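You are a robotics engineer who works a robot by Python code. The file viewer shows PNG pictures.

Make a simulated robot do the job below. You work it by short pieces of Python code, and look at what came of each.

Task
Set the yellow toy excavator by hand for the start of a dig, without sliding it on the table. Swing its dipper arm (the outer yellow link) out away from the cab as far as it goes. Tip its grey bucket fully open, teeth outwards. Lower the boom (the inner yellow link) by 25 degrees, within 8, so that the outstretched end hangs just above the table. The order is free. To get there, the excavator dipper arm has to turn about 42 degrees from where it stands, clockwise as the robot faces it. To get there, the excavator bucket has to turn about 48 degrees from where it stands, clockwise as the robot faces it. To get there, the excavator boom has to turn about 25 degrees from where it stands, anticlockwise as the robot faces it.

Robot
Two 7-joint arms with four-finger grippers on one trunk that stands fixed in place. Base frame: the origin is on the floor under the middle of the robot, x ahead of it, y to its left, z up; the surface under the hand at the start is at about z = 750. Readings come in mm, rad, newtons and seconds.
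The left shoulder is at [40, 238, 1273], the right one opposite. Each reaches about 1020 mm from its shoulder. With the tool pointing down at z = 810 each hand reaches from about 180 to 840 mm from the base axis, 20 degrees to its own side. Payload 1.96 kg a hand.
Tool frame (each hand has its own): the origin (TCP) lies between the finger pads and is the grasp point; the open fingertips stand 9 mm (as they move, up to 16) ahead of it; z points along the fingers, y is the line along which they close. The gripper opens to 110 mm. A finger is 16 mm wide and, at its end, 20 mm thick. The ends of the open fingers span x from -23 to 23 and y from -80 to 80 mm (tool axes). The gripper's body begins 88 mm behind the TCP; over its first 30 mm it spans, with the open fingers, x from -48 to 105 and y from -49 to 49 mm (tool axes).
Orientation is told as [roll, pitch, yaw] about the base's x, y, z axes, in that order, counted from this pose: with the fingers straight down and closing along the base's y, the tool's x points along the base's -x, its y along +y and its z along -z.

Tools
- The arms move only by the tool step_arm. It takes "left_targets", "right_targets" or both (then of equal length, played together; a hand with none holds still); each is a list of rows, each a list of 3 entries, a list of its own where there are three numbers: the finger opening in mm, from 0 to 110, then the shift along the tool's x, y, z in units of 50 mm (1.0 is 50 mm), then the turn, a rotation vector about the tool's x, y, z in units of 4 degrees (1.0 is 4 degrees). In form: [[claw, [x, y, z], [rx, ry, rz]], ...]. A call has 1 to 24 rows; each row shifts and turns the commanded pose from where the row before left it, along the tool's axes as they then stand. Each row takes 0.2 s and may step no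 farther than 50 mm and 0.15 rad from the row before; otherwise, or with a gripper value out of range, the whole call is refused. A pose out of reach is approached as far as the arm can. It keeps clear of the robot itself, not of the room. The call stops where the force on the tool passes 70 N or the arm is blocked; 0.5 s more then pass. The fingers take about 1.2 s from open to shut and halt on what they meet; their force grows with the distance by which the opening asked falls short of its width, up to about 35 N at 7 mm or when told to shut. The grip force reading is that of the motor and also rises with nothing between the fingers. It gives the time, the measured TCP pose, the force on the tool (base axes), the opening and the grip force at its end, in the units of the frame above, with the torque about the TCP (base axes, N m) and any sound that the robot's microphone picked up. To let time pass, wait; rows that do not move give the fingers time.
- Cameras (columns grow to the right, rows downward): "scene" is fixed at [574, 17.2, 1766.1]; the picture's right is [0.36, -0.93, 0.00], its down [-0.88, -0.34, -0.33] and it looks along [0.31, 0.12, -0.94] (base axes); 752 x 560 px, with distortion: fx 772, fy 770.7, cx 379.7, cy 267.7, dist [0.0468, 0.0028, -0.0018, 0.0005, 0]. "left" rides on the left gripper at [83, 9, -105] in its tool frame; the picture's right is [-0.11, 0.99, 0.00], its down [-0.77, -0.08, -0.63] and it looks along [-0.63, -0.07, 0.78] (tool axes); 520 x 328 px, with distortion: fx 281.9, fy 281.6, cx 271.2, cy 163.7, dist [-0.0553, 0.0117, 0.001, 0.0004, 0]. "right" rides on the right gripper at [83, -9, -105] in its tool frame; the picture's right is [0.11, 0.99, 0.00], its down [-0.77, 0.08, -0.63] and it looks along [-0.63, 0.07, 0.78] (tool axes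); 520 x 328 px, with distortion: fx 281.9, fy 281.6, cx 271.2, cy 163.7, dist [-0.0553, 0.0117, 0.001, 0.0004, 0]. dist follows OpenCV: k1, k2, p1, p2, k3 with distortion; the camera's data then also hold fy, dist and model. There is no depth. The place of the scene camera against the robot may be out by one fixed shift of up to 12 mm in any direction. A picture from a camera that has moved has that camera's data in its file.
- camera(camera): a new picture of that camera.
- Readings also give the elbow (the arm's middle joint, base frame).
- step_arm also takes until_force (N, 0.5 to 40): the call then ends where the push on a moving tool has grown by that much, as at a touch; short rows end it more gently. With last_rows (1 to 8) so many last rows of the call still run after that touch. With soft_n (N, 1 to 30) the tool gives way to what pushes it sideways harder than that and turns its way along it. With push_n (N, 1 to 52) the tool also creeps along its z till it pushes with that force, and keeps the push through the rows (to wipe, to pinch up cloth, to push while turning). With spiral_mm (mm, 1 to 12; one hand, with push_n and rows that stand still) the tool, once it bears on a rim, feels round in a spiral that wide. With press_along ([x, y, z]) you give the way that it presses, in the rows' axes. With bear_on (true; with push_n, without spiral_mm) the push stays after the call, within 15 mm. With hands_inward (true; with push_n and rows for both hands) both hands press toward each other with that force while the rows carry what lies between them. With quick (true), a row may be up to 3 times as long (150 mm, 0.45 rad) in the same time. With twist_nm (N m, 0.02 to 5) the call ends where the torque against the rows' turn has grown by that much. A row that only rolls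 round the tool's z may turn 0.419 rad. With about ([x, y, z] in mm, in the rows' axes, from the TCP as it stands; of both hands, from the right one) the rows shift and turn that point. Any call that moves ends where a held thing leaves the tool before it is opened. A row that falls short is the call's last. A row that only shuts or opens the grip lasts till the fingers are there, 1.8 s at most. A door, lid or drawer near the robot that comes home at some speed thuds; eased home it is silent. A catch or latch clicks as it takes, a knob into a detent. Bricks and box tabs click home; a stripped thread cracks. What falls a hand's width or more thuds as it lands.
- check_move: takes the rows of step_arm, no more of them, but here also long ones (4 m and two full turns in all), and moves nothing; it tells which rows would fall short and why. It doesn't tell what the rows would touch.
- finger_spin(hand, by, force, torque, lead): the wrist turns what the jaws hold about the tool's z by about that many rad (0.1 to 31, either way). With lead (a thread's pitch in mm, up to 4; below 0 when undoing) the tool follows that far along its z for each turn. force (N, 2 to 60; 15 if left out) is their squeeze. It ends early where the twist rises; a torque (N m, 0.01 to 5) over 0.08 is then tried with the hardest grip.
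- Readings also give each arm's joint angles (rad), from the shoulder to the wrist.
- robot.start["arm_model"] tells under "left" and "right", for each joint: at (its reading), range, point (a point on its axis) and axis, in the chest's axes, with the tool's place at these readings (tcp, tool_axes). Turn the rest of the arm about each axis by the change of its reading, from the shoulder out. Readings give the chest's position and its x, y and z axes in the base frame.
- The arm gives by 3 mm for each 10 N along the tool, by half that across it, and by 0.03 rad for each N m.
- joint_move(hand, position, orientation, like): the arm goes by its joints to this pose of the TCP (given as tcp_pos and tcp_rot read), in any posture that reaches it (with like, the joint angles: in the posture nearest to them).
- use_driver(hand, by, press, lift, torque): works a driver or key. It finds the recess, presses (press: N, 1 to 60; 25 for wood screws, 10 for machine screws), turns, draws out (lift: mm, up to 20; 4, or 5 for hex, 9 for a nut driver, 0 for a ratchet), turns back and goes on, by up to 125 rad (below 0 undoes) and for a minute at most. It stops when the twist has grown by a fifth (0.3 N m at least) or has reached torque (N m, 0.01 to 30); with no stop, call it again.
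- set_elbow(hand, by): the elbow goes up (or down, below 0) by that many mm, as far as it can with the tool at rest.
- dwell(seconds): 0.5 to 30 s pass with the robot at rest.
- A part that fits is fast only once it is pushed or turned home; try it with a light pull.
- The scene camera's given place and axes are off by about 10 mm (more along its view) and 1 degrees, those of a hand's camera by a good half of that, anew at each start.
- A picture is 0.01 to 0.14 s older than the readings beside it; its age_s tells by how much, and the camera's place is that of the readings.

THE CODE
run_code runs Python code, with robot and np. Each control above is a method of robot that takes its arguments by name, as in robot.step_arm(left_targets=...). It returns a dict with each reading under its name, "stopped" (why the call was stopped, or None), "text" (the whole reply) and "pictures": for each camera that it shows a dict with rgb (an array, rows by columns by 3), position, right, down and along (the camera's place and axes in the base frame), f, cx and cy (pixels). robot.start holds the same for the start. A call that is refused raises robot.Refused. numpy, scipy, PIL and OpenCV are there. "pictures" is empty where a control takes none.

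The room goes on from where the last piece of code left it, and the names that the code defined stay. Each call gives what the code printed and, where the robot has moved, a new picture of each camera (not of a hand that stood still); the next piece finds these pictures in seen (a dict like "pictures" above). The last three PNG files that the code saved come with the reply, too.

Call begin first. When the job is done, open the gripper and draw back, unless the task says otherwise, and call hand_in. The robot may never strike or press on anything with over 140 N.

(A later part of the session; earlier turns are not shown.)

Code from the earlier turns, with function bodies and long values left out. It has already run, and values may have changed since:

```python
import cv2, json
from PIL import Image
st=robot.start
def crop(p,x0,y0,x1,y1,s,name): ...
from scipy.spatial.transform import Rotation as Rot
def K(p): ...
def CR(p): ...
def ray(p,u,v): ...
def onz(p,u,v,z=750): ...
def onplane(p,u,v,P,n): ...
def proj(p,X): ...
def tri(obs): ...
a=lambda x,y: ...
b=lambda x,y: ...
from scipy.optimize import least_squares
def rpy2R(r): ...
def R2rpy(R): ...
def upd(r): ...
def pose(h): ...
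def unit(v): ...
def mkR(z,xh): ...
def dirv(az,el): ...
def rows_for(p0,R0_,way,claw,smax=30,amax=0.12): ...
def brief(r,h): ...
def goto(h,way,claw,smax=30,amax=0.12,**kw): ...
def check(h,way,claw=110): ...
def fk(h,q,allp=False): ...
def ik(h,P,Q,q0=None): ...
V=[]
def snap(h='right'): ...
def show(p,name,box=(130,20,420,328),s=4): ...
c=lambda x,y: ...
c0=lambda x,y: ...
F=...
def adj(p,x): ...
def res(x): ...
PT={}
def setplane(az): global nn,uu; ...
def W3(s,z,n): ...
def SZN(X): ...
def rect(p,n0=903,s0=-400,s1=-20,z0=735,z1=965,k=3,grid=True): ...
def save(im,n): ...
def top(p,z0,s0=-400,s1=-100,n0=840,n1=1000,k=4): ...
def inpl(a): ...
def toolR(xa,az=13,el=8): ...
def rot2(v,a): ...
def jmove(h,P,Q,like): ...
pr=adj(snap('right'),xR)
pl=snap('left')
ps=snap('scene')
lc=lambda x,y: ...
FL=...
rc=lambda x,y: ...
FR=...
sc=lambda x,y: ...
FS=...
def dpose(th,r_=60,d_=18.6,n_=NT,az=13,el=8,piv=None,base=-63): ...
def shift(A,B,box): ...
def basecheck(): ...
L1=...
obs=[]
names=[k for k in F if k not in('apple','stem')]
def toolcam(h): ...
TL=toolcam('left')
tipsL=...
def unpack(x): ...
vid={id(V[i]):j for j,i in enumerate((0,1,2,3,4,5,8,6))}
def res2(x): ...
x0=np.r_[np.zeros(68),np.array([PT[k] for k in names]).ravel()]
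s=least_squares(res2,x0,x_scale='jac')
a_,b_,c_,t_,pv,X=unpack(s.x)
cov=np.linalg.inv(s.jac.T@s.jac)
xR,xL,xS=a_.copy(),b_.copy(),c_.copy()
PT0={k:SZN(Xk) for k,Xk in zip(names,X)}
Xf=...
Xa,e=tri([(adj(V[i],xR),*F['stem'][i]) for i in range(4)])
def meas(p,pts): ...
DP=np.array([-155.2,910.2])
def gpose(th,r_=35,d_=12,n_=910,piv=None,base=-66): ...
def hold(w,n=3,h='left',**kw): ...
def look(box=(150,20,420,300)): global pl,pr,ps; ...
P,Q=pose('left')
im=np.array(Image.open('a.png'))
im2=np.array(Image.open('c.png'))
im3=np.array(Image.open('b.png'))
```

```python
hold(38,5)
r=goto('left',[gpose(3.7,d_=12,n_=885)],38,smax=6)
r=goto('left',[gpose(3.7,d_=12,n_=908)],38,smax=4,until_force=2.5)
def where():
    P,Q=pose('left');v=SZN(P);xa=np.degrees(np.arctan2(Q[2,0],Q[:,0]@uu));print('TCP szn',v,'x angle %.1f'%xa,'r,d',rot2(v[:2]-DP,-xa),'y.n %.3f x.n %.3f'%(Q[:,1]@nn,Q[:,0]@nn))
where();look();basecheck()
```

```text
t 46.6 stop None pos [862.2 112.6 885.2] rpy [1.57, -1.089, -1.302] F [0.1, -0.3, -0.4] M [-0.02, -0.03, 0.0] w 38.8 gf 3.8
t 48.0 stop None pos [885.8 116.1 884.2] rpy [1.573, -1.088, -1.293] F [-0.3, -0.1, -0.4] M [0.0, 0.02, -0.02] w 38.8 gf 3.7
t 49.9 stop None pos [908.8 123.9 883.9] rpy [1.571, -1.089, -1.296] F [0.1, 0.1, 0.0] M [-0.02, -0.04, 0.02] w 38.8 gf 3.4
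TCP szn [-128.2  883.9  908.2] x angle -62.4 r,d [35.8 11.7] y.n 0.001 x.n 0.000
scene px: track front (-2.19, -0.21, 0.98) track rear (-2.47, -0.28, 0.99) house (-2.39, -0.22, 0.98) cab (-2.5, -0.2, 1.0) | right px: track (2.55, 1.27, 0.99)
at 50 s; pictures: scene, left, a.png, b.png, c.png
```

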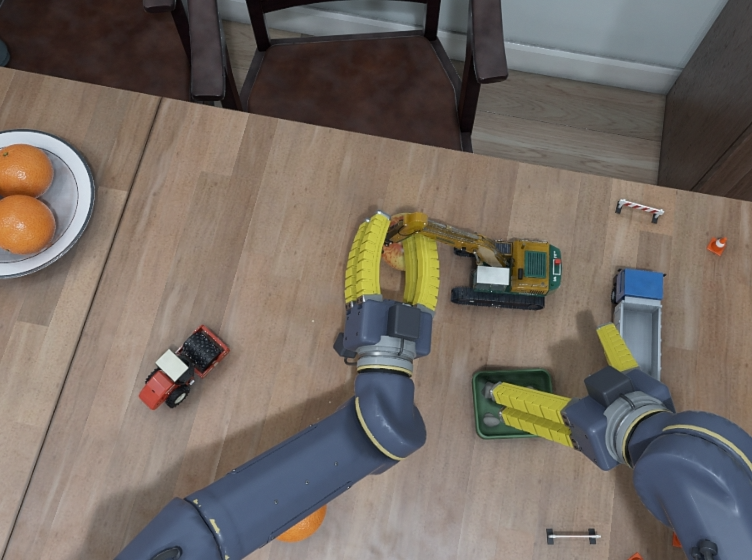

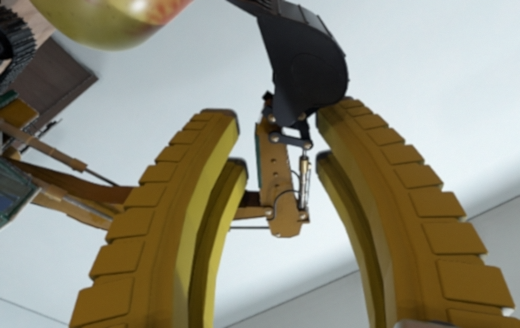

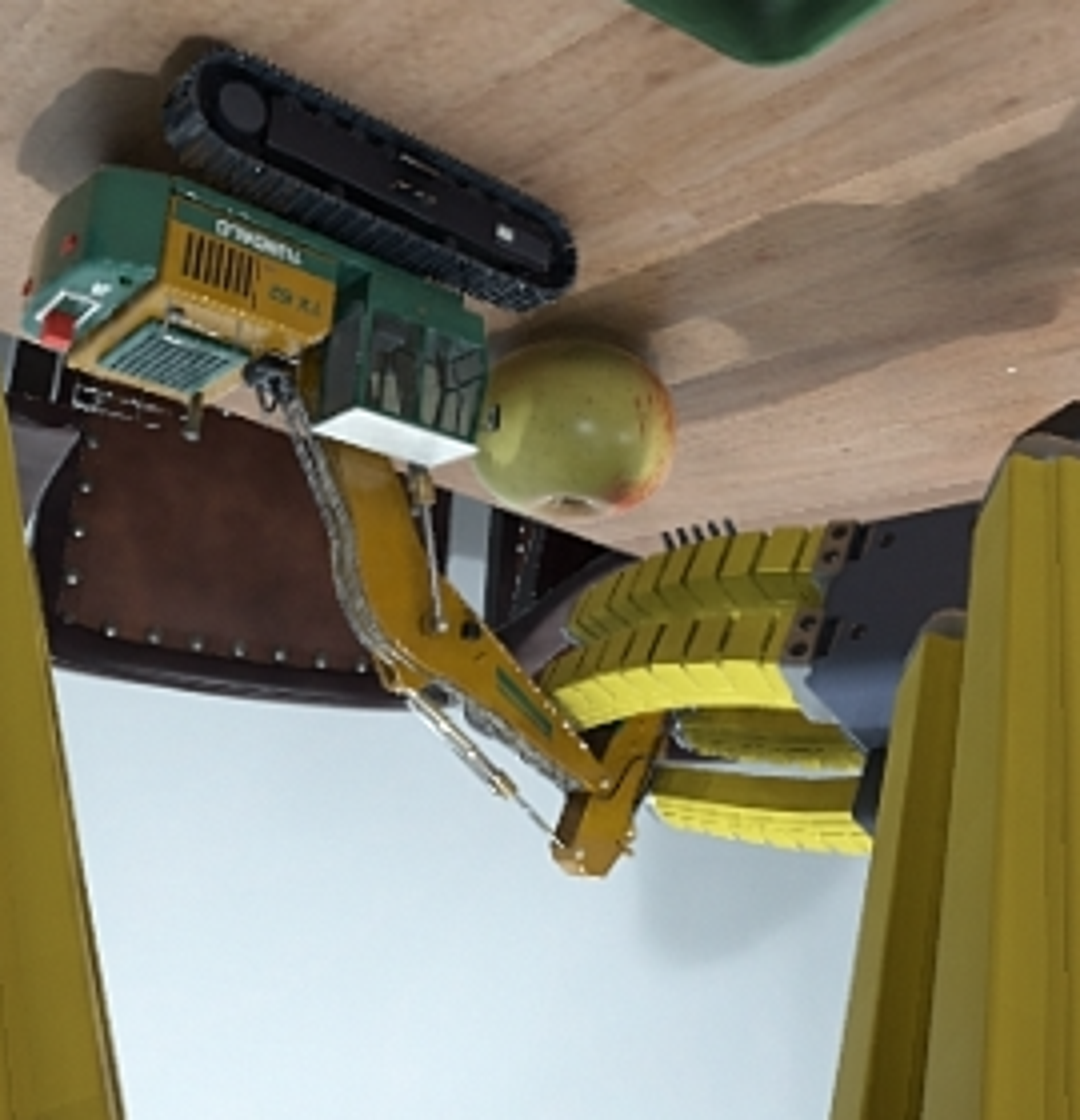

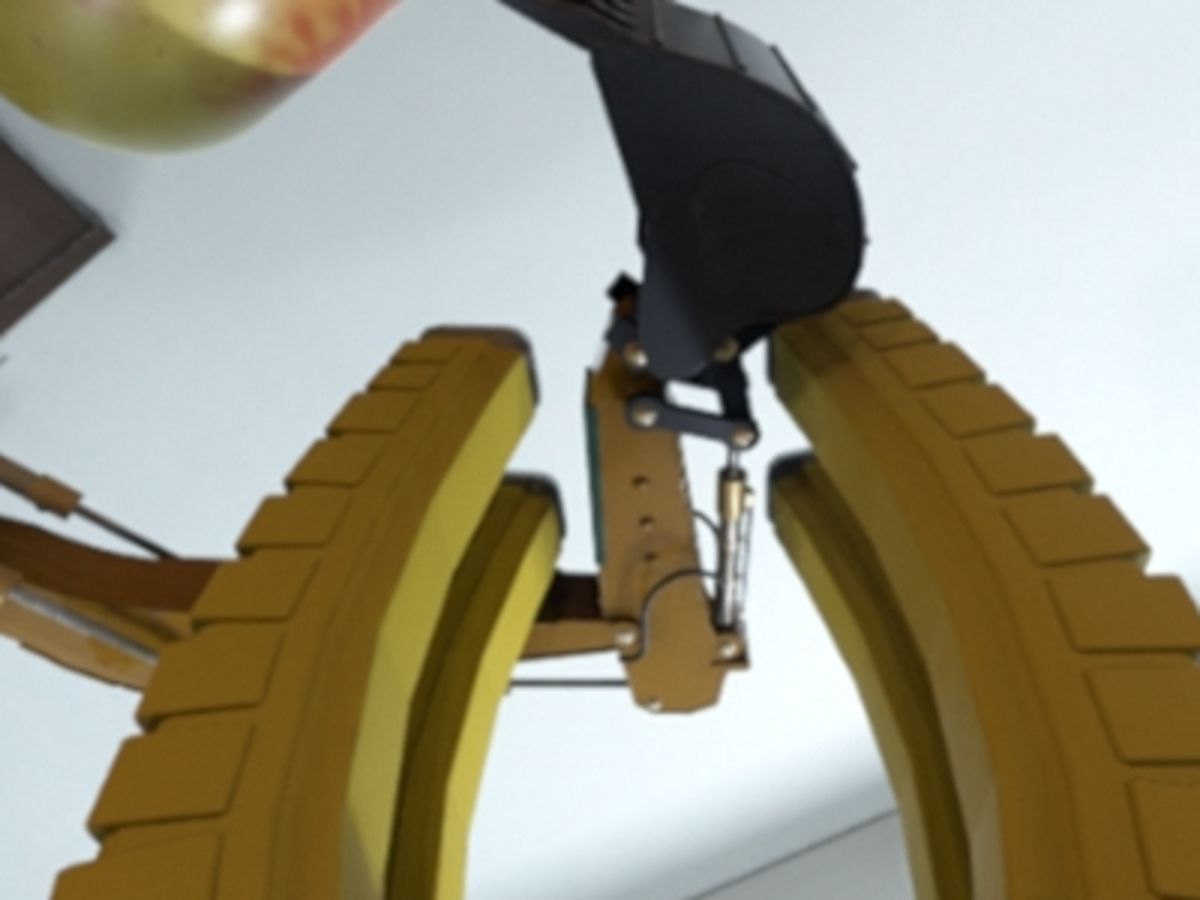

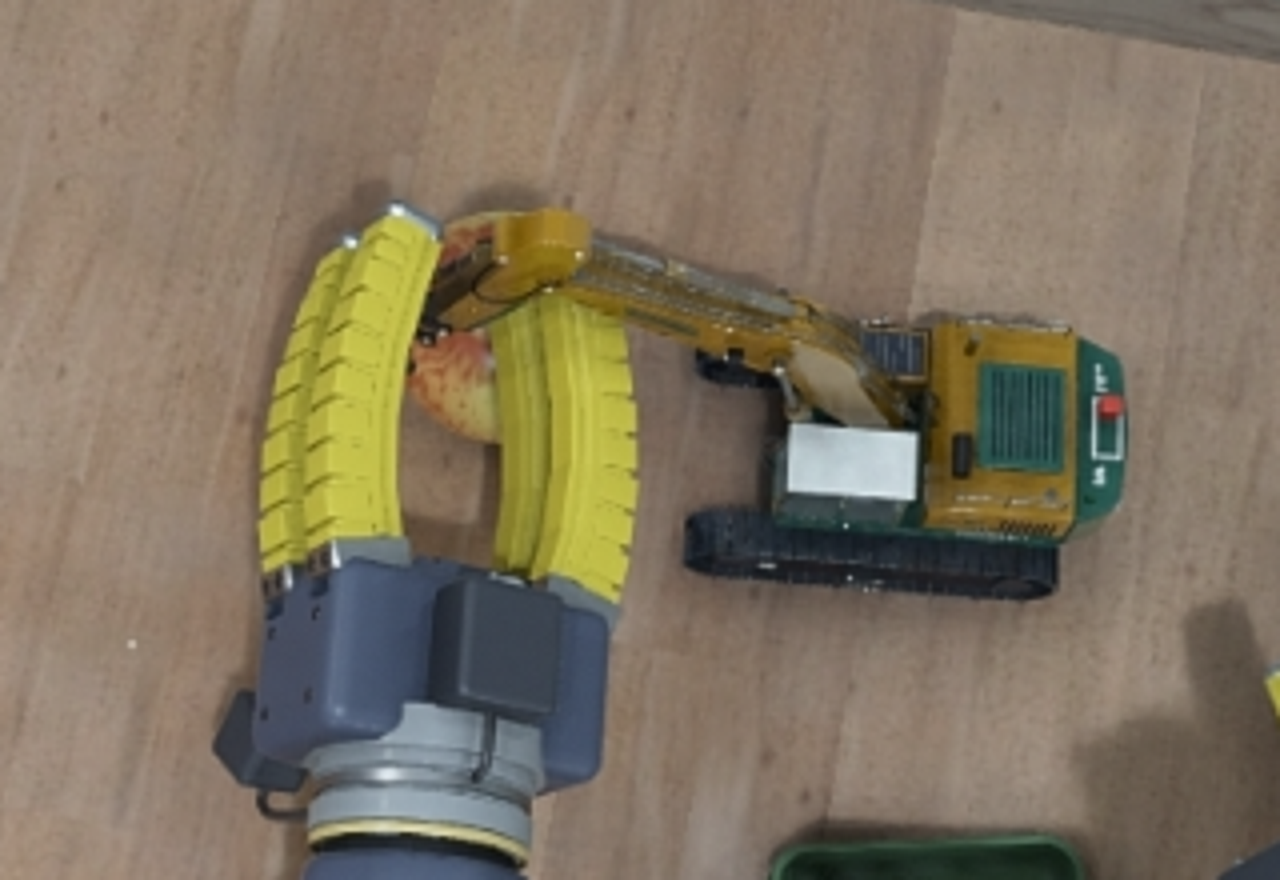

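```python
def rel(dx=0,dy=0,dz=0,w=38,n=1,rz=0,**kw):
    r=upd(robot.step_arm(left_targets=[[float(w),[dx/50/n,dy/50/n,dz/50/n],[0,0,rz/4/n]]]*n,**kw));brief(r,'left');return r
def quick():
    global pr,ps
    pr=robot.camera(camera='right')['pictures']['right'];ps=robot.camera(camera='scene')['pictures']['scene'];basecheck()
rel(dx=-1.5,dy=-1,w=38);hold(28,4);quick()
rel(dy=-1,w=28);hold(22,4);where();look();basecheck()
```

```text
t 50.5 stop None pos [909.4 122.9 885.3] rpy [1.571, -1.09, -1.293] F [0.1, 0.5, -0.5] M [-0.01, 0.0, 0.0] w 38.8 gf 3.6
t 51.9 stop None pos [909.4 123.1 885.3] rpy [1.571, -1.09, -1.293] F [-0.4, 0.8, -0.6] M [0.0, -0.04, -0.02] w 29.1 gf 4.0
scene px: track front (-1.9, -0.21, 0.98) track rear (-2.43, -0.25, 0.99) house (-2.09, -0.21, 0.97) cab (-2.21, -0.16, 1.0) | right px: track (2.34, 1.27, 0.99)
t 52.3 stop None pos [909.7 122.6 885.4] rpy [1.571, -1.09, -1.293] F [0.5, 2.4, -0.9] M [0.02, 0.0, 0.03] w 29.1 gf 3.9
t 53.9 stop None pos [909.3 122.1 883.9] rpy [1.568, -1.087, -1.291] F [-0.6, -0.1, 0.2] M [0.02, 0.03, 0.0] w 24.7 gf 9.3
TCP szn [-130.1  883.9  908.2] x angle -62.3 r,d [35. 10.] y.n -0.001 x.n -0.002
scene px: track front (-0.87, -0.11, 0.99) track rear (-1.21, -0.14, 0.99) house (-0.83, -0.14, 0.98) cab (-0.9, 0.01, 1.0) | right px: track (1.16, 0.77, 0.99)
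at 54 s; pictures: scene, left, a.png, b.png, c.png
```

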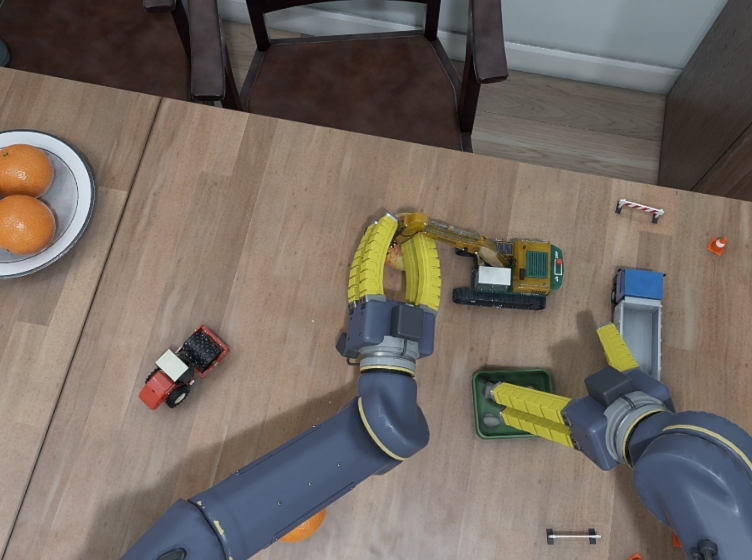

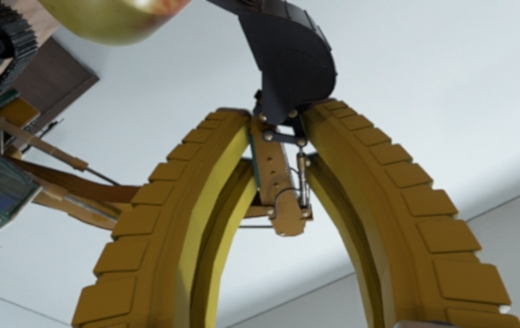

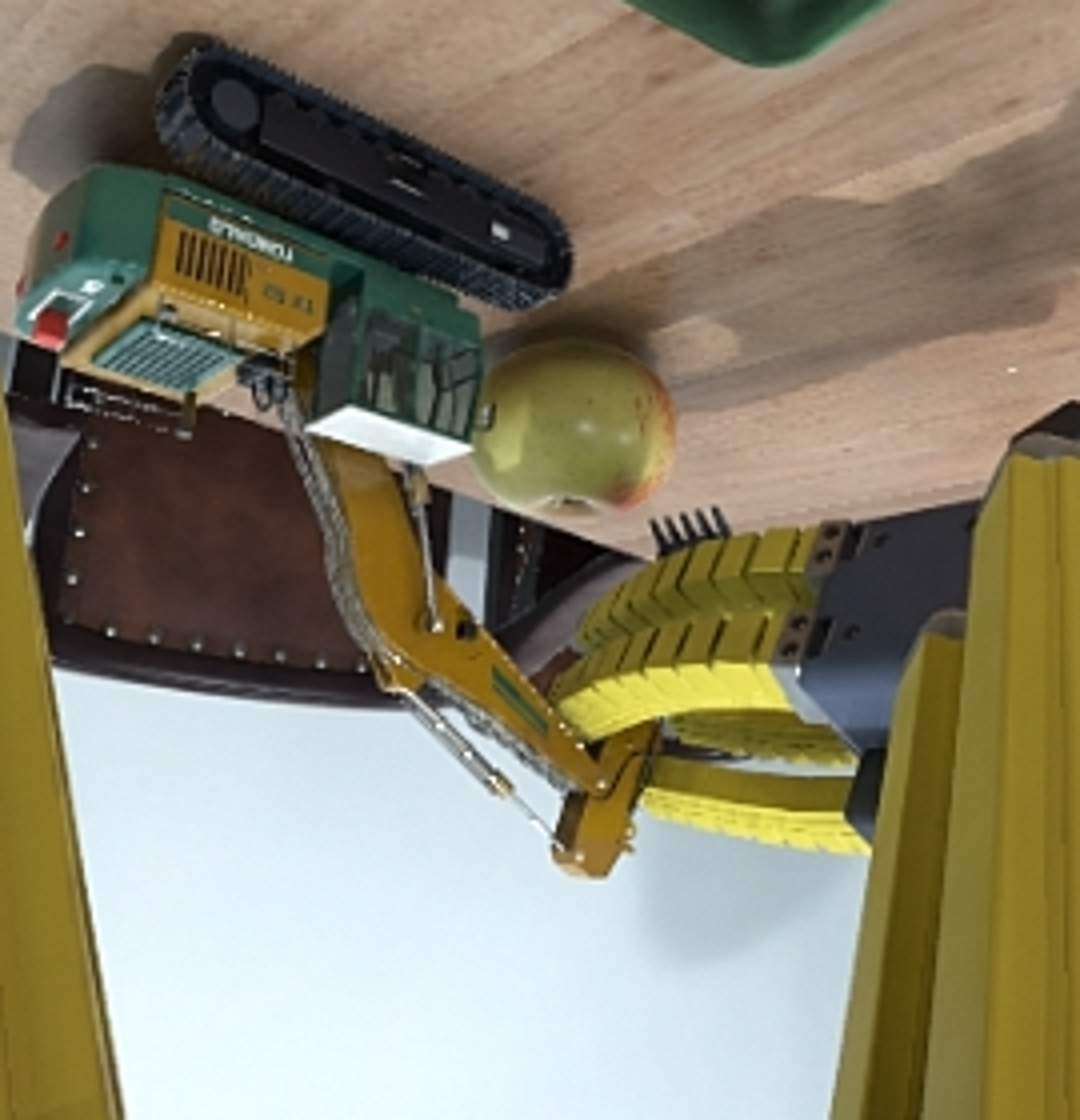

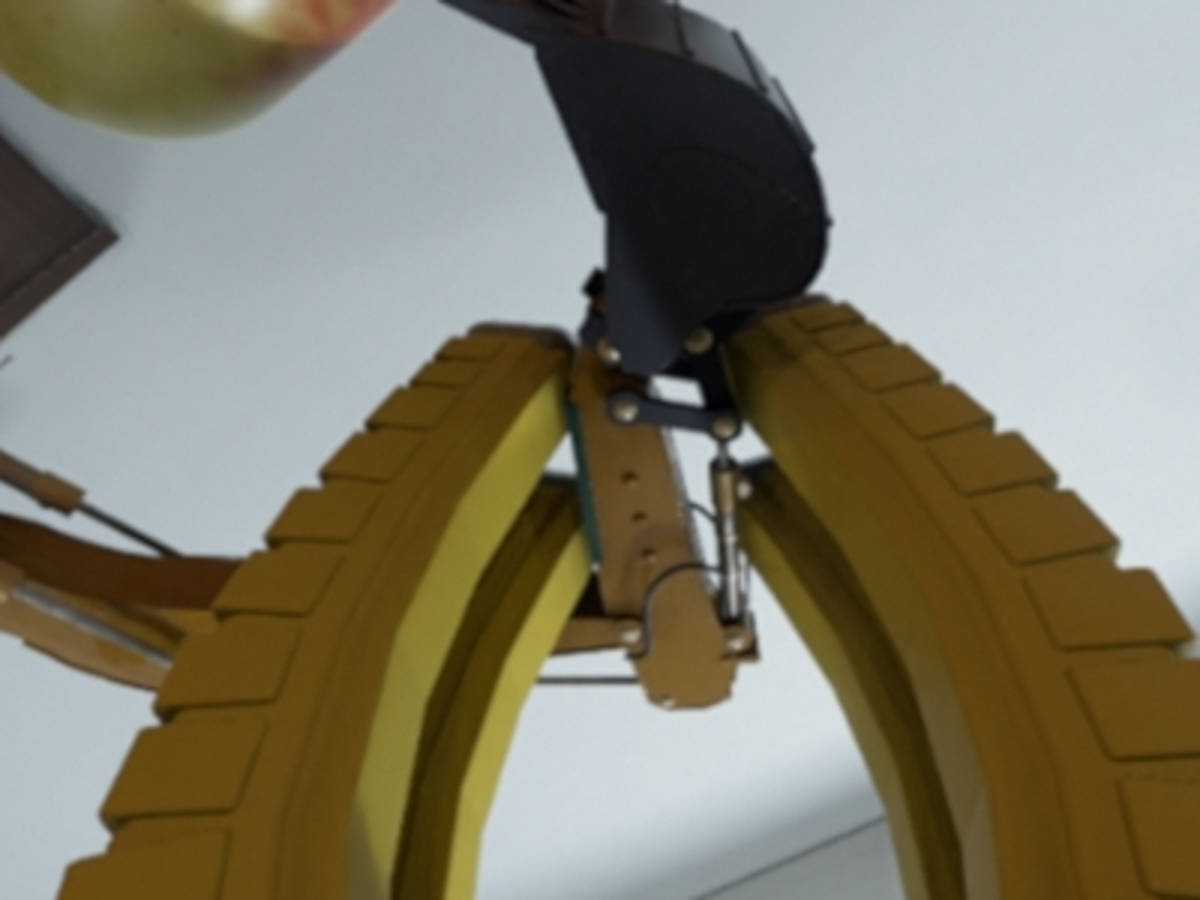

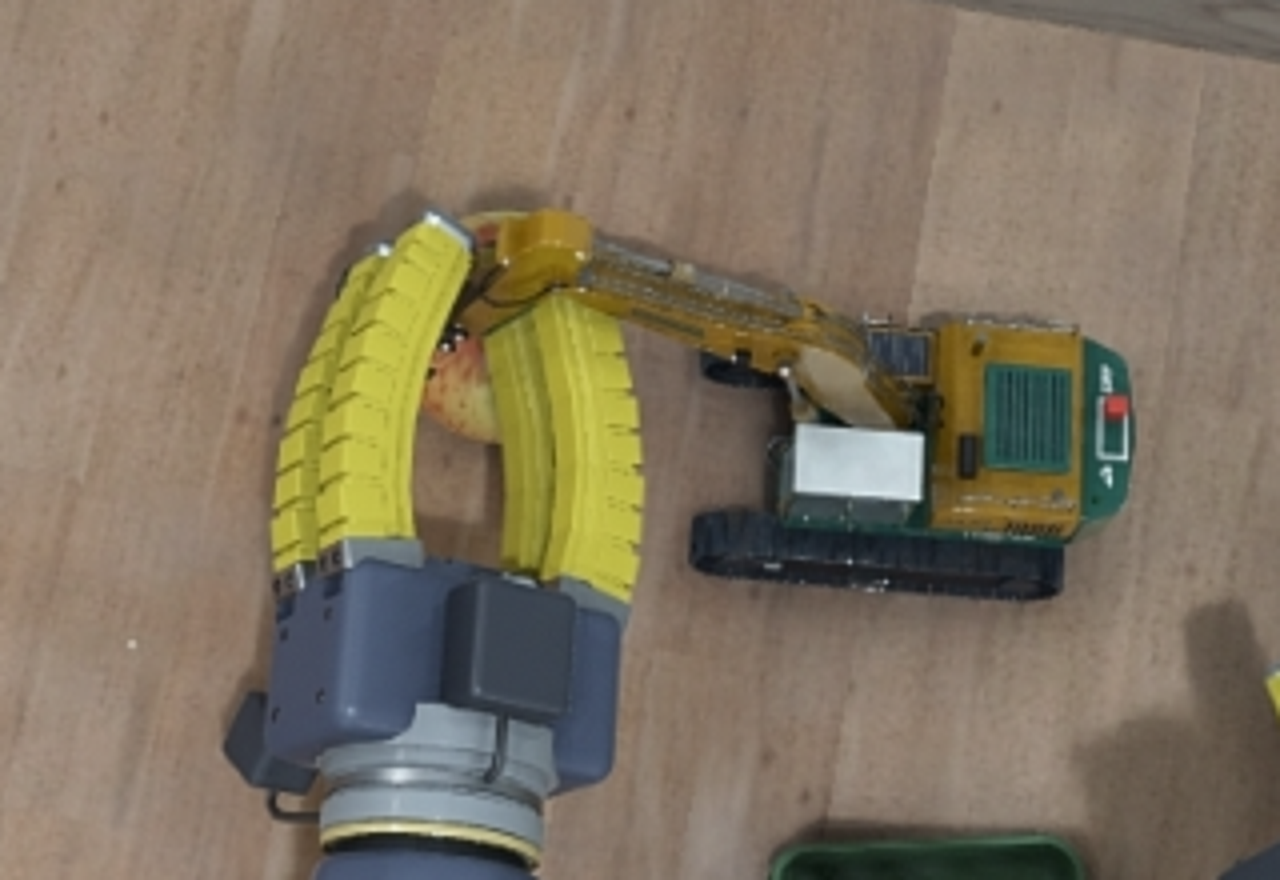

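```python
hold(19,4);quick()
DP=np.array([-156.7,910.1])
def turn(piv,deg,w,step=1.0,dsz=(0,0,0),**kw):
    P,Q=pose('left');C=W3(piv[0],piv[1],P@nn);ab=Q.T@(C-P)
    n=int(max(1,np.ceil(abs(deg)/step)));ax=Q.T@nn
    rows=[];R=Q.copy();dv=W3(*dsz)/n
    for i in range(n):
        rows.append([float(w),list(map(float,R.T@dv/50)),list(map(float,ax*deg/n/4))]);R=R@Rot.from_rotvec(ax*np.radians(deg/n)).as_matrix()
    r=upd(robot.step_arm(left_targets=rows,about=[float(v) for v in ab],**kw));brief(r,'left');return r
def wrench(piv,t=1.5):
    d=upd(robot.step_arm(left_targets=[[float(GW),[0,0,0],[0,0,0]]]*int(t/.2)));Fv=np.array(d['left_ft_force']);M=np.array(d['left_moment']);P,Q=pose('left')
    Mp=M+np.cross((P-W3(piv[0],piv[1],P@nn))/1000,Fv)
    print('F szn',SZN(Fv),'M about pivot %.3f'%(Mp@nn),'M szn',np.round(SZN(M),2).tolist())
GW=19
wrench(DP)
turn(DP,8,GW,twist_nm=0.35);wrench(DP);where();look();basecheck()
```

```text
t 55.2 stop None pos [909.4 122.2 883.7] rpy [1.568, -1.085, -1.29] F [-0.7, -0.2, 0.3] M [0.06, 0.03, -0.01] w 23.4 gf 17.5
scene px: track front (-0.89, -0.13, 0.98) track rear (-1.43, -0.16, 0.99) house (-0.94, -0.07, 0.99) cab (-1.08, -0.05, 1.0) | right px: track (1.14, 0.67, 1.0)
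F szn [ 0.2 -0.4 -0. ] M about pivot 0.023 M szn [0.02, -0.03, 0.03]
t 58.7 stop None pos [909.3 126.6 889.3] rpy [1.577, -0.95, -1.302] F [-0.4, 0.5, -1.3] M [0.06, 0.06, 0.01] w 23.4 gf 17.1
F szn [ 0.4 -1.8 -0.7] M about pivot -0.053 M szn [0.05, -0.01, -0.01]
TCP szn [-125.8  889.3  909.5] x angle -54.5 r,d [34.9 13.1] y.n 0.001 x.n 0.003
scene px: track front (-2.12, -0.45, 0.98) track rear (-2.53, -0.24, 0.99) house (-2.12, -0.05, 0.98) cab (-2.3, -0.31, 1.0) | right px: track (2.45, 1.35, 0.99)
at 60 s; pictures: scene, left, a.png, b.png, c.png
```

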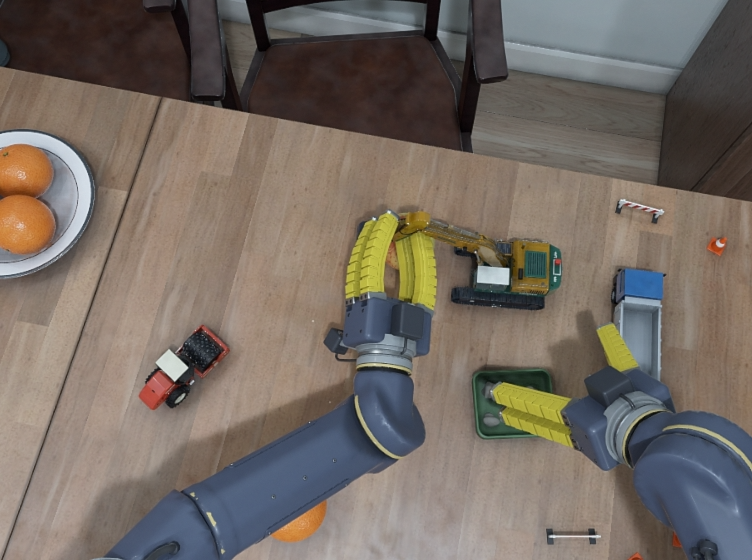

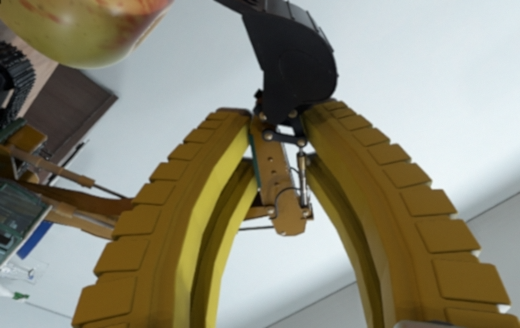

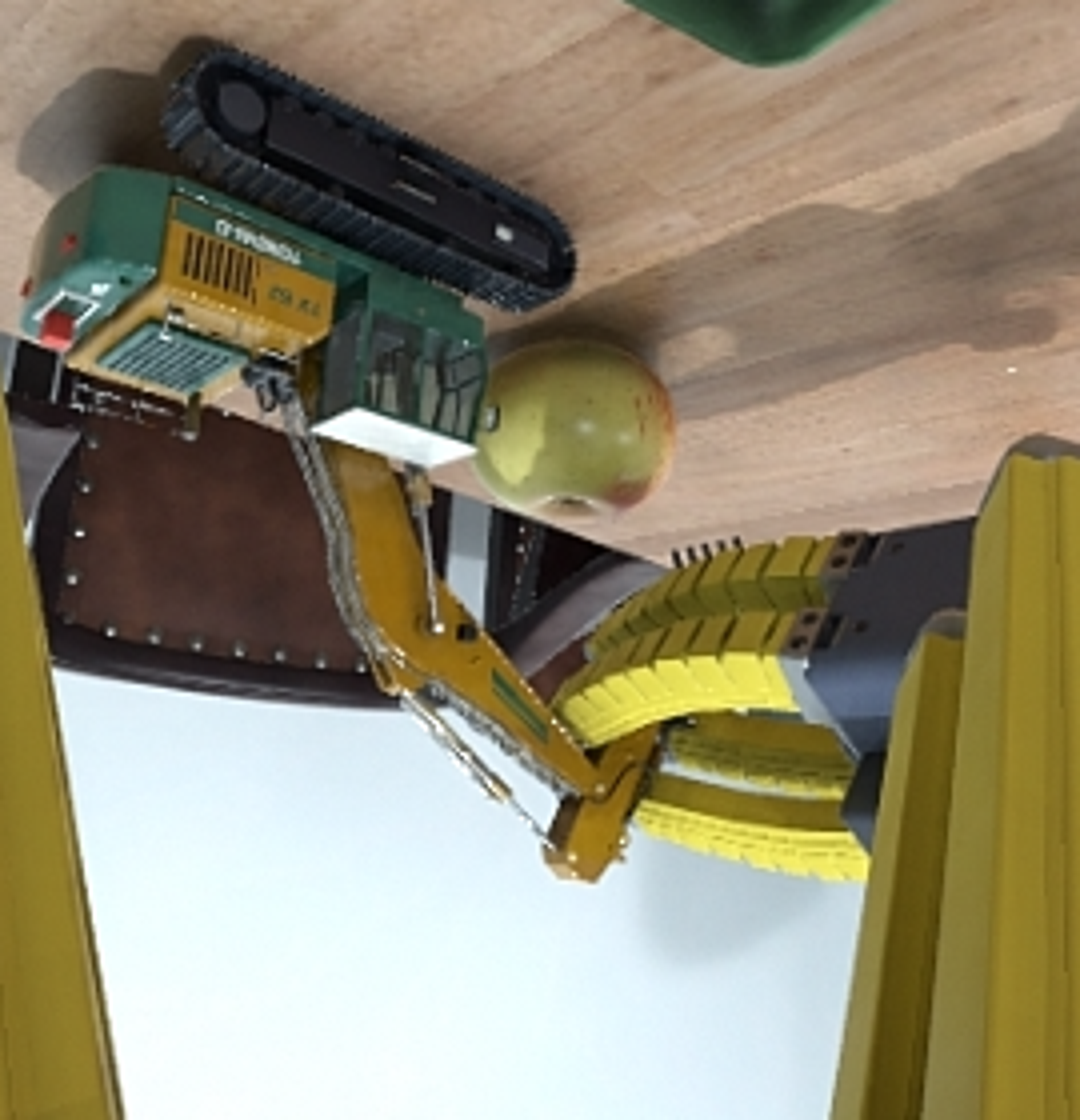

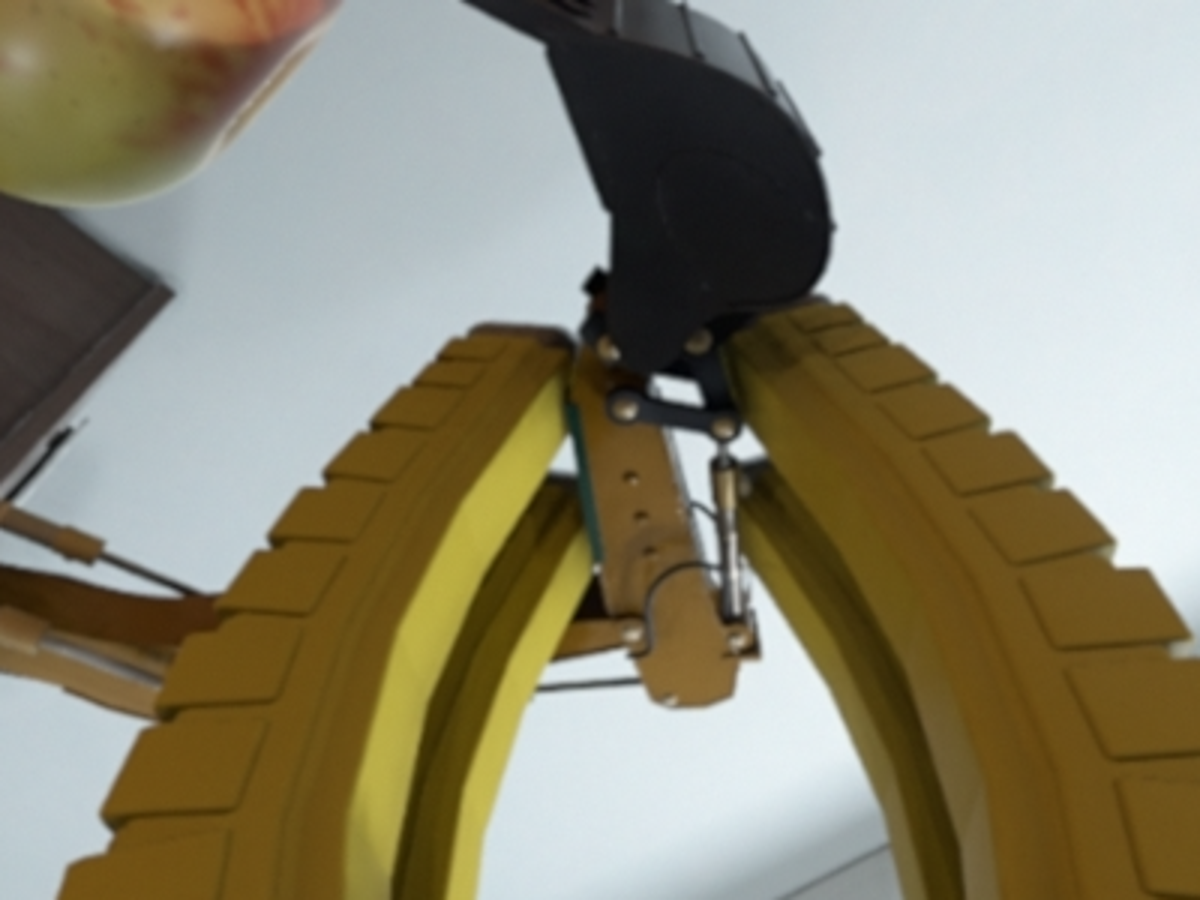

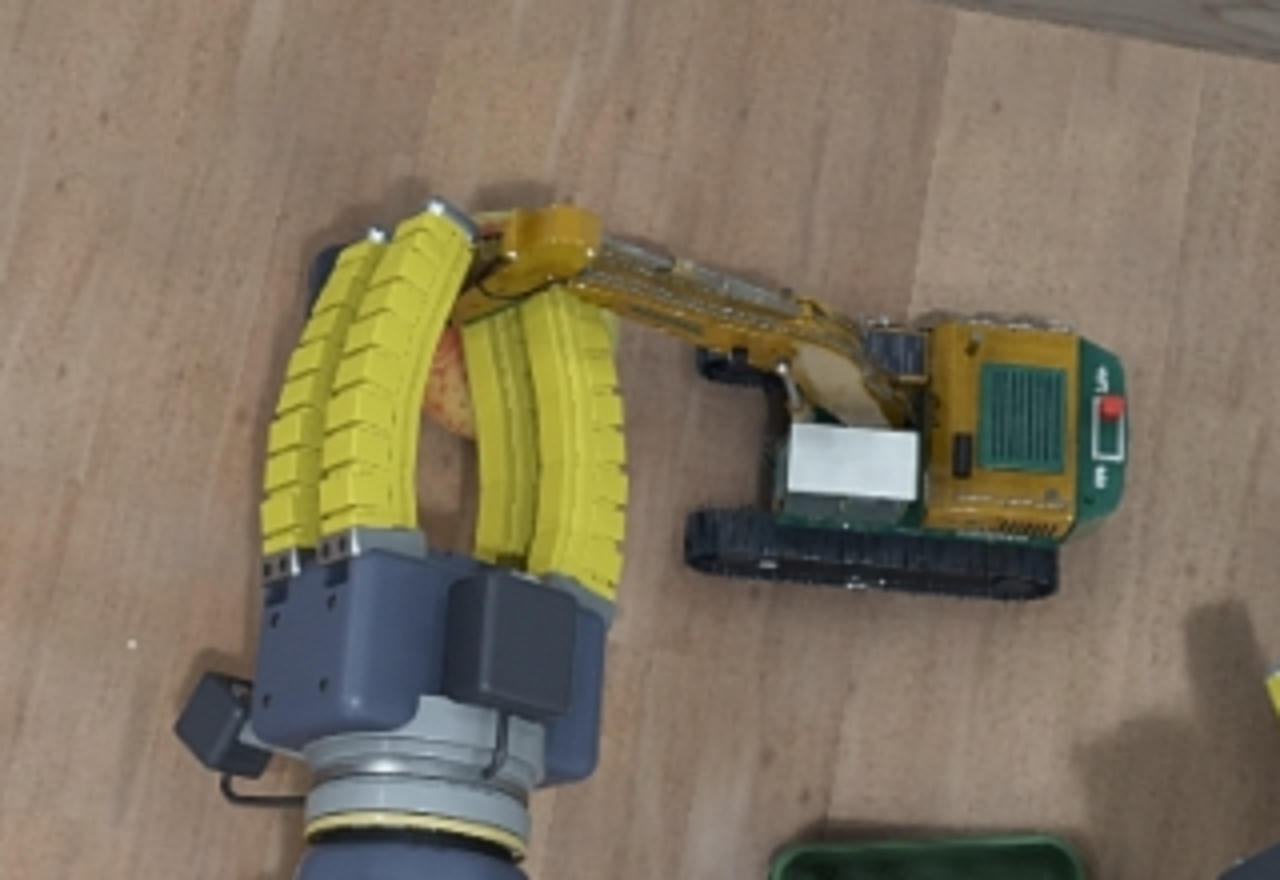

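```python
DP=np.array([-157.5,910.0])
def arc(xa,piv,r_,d_,n_,step=1.0,**kw):
    P,Q=pose('left');x0=np.degrees(np.arctan2(Q[2,0],Q[:,0]@uu));v=SZN(P)
    rd=rot2(v[:2]-piv,-x0);n=int(max(1,np.ceil(abs(xa-x0)/step)));way=[]
    for i in range(1,n+1):
        f=i/n;g=min(1,i/min(n,3))
        way.append(gpose(x0+(xa-x0)*f,rd[0]+(r_-rd[0])*g,rd[1]+(d_-rd[1])*g,v[2]+(n_-v[2])*g,piv=piv,base=0))
    return goto('left',way,GW,**kw)
for xa in(-48,-41,-34):
    r=arc(xa,DP,35.8,11.2,908.3,twist_nm=0.35);where();wrench(DP,1.0);quick()
    if r['stopped']: break
look()
```

```text
t 62.4 stop None pos [908.8 123.9 890.8] rpy [1.567, -0.834, -1.292] F [-0.1, -1.2, 0.9] M [-0.09, 0.06, -0.04] w 22.1 gf 12.4
TCP szn [-128.2  890.8  908.2] x angle -47.8 r,d [33.9  8.8] y.n 0.002 x.n -0.002
F szn [-0.2 -0.5 -0.7] M about pivot -0.075 M szn [0.06, -0.03, -0.06]
scene px: track front (-0.21, -0.24, 0.99) track rear (-0.26, -0.29, 0.99) house (-0.16, -0.49, 0.99) cab (-0.08, 0.02, 1.0) | right px: track (-0.03, 0.28, 1.0)
t 65.0 stop None pos [906.4 129.1 895.4] rpy [1.568, -0.725, -1.292] F [-1.0, -0.7, -1.6] M [-0.05, 0.03, 0.0] w 22.0 gf 11.7
TCP szn [-122.6  895.4  907.3] x angle -41.5 r,d [35.8 12.2] y.n 0.001 x.n -0.002
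F szn [ 0.7 -0.5  1. ] M about pivot -0.034 M szn [0.05, -0.03, -0.03]
scene px: track front (-3.2, -0.57, 0.97) track rear (-3.78, -0.65, 0.98) house (-3.41, -0.89, 0.98) cab (-3.28, -0.32, 1.0) | right px: track (3.42, 2.09, 0.99)
t 68.0 stop None pos [906.7 131.4 898.7] rpy [1.568, -0.594, -1.293] F [-0.2, 1.3, 1.4] M [-0.17, 0.0, -0.03] w 22.6 gf 12.4
TCP szn [-120.4  898.7  908.2] x angle -34.0 r,d [37.  11.4] y.n 0.002 x.n -0.002
F szn [ 0.7  2.6 -1.1] M about pivot -0.059 M szn [0.05, -0.02, -0.16]
scene px: track front (-3.04, -0.57, 0.97) track rear (-3.25, -0.58, 0.98) house (-3.23, -0.71, 0.98) cab (-3.17, -0.34, 1.0) | right px: track (3.12, 1.81, 0.99)
at 69 s; pictures: scene, left, a.png, b.png, c.png
```

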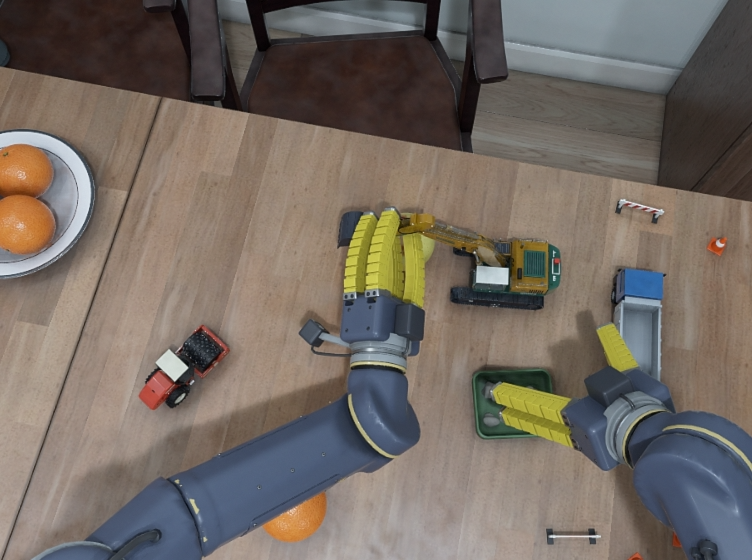

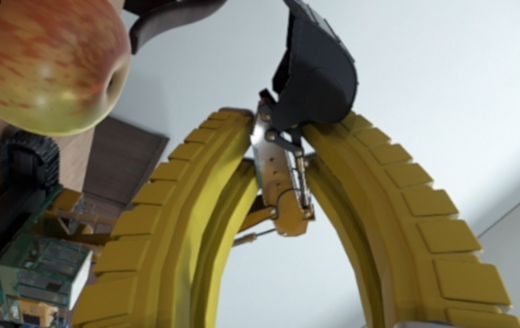

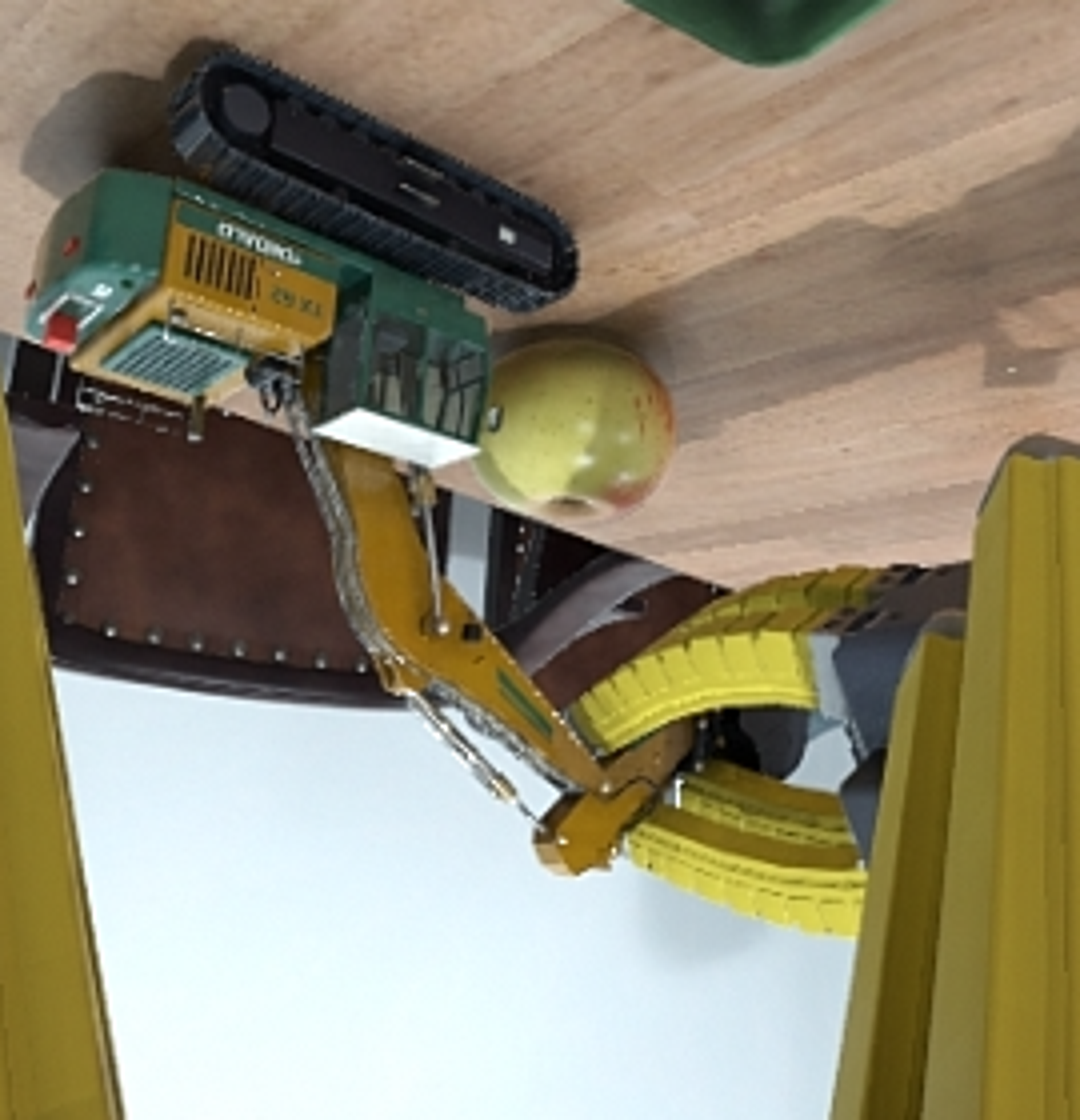

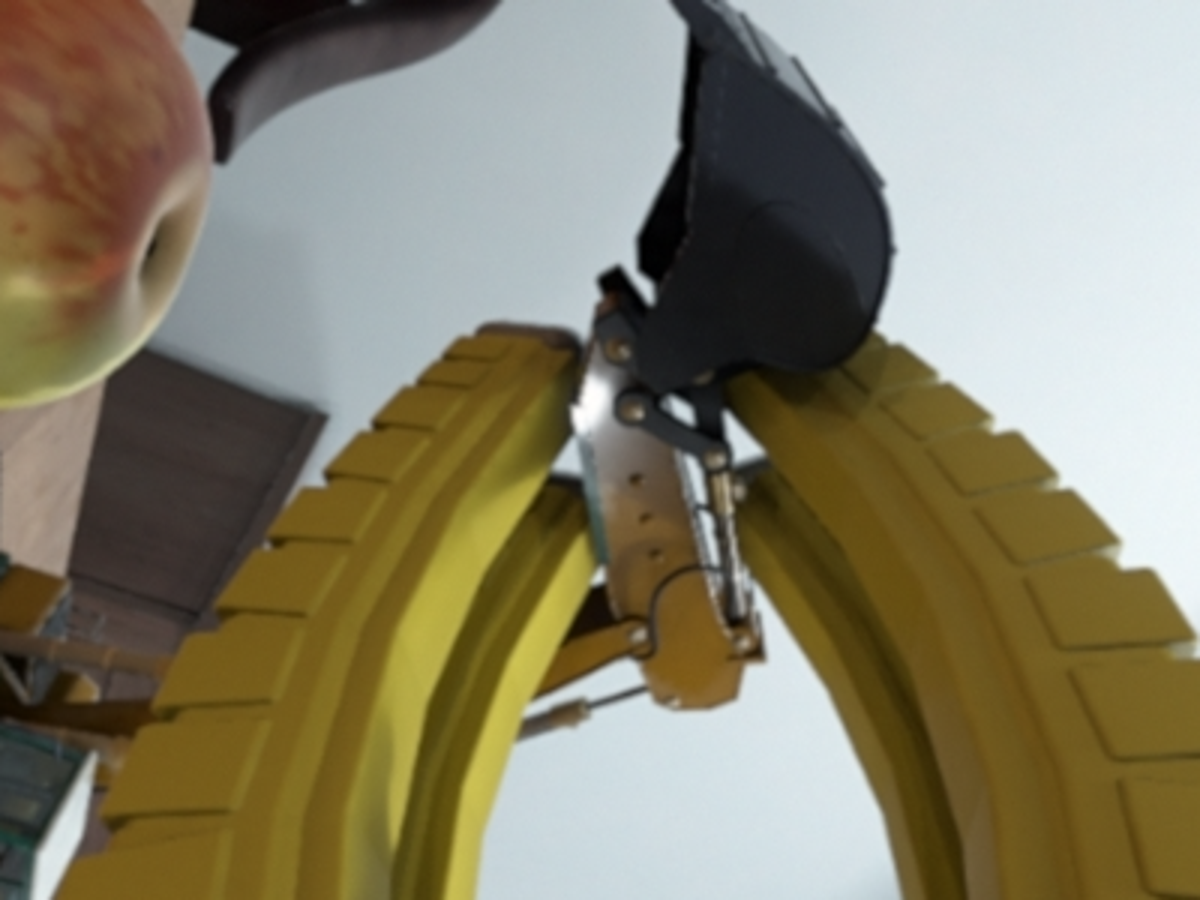

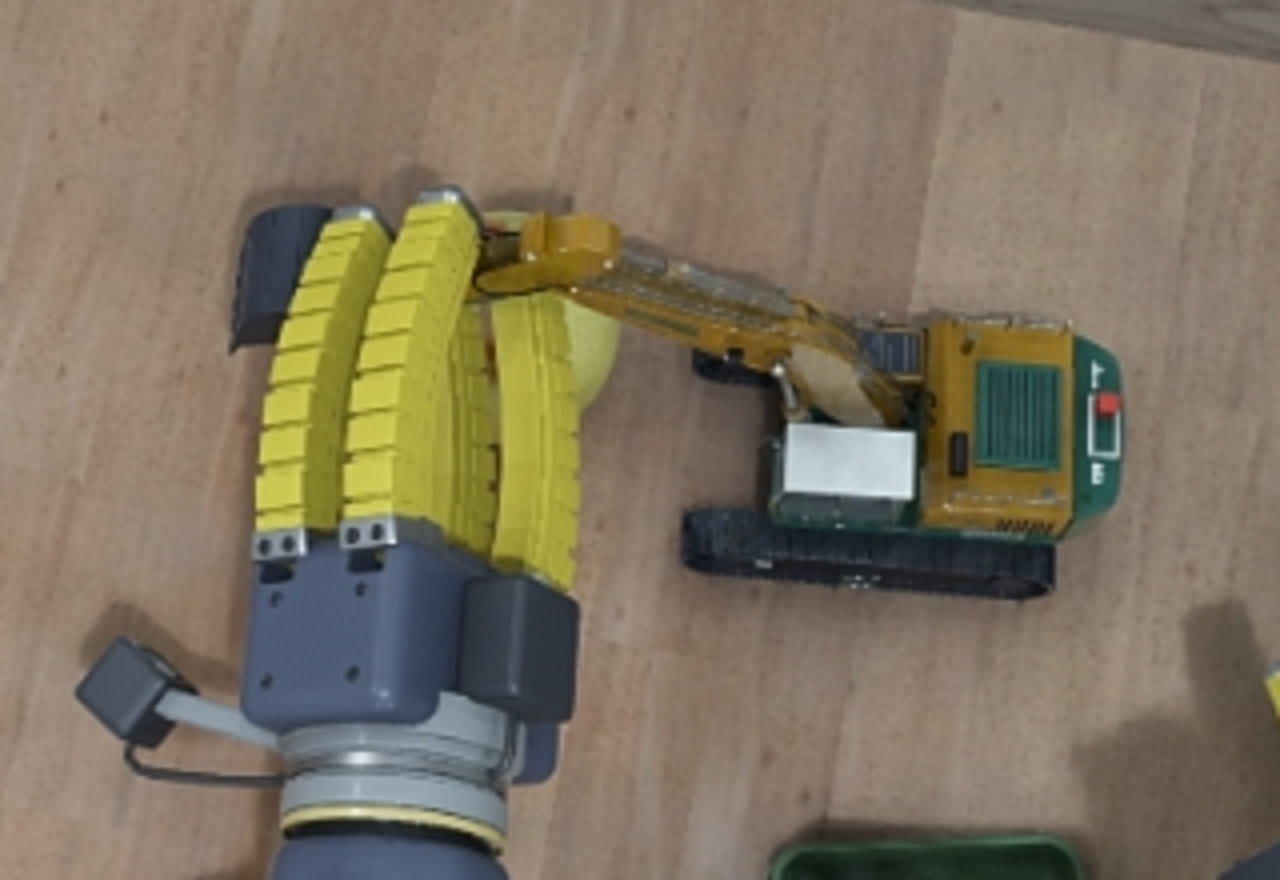

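```python
o=meas(pl,{'dip_pin':lc(637,635),'link_pin':lc(634,409),'buck_pin':lc(617,349),'dip_tail':lc(671,702),'rod_pin':lc(714,459)})
o2=meas(pr,{'dip_pin':rc(606,788),'boom_cyl':rc(441,628),'lamp':rc(472,632),'dip_tail':rc(564,841)})
print('ref');o3=meas(adj(V[4],xR),{k:FR[k] for k in('dip_pin','boom_cyl','lamp')})
save(rect(pl,n0=907,s0=-200,s1=-40,z0=830,z1=960,k=6),'a.png')
```

```text
dip_pin [-154.8  910.7] moved [3.  0.6]
   link_pin [-109.9  886.4] moved [19.9 19. ]
   buck_pin [-102.1  879.6] moved [23.9 21.2]
   dip_tail [-171.4  927.4] moved [-7.6 -5.2]
   rod_pin [-112.   901.6] moved [ 6.9 23.4]
   DIPPER dip_pin link_pin turn 28.4 len 51.0 (51.0)
   DIPPER dip_tail link_pin turn 28.8 len 73.9 (73.5)
   DIPPER dip_pin buck_pin turn 27.9 len 61.1 (60.6)
   dip_pin [-153.9  910.1] moved [3.8 0. ]
   boom_cyl [-226.1  871. ] moved [ 3.2 -0.3]
   lamp [-212.6  869.6] moved [ 3.8 -0.4]
   dip_tail [-169.2  927.2] moved [-5.4 -5.4]
   BOOM boom_cyl dip_pin turn -0.0 len 82.1 (81.5)
ref
   dip_pin [-158.6  909.6] moved [-0.9 -0.4]
   boom_cyl [-229.9  870.6] moved [-0.5 -0.6]
   lamp [-216.2  869.2] moved [ 0.3 -0.9]
   BOOM boom_cyl dip_pin turn 0.2 len 81.2 (81.5)
at 69 s; pictures: a.png
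```

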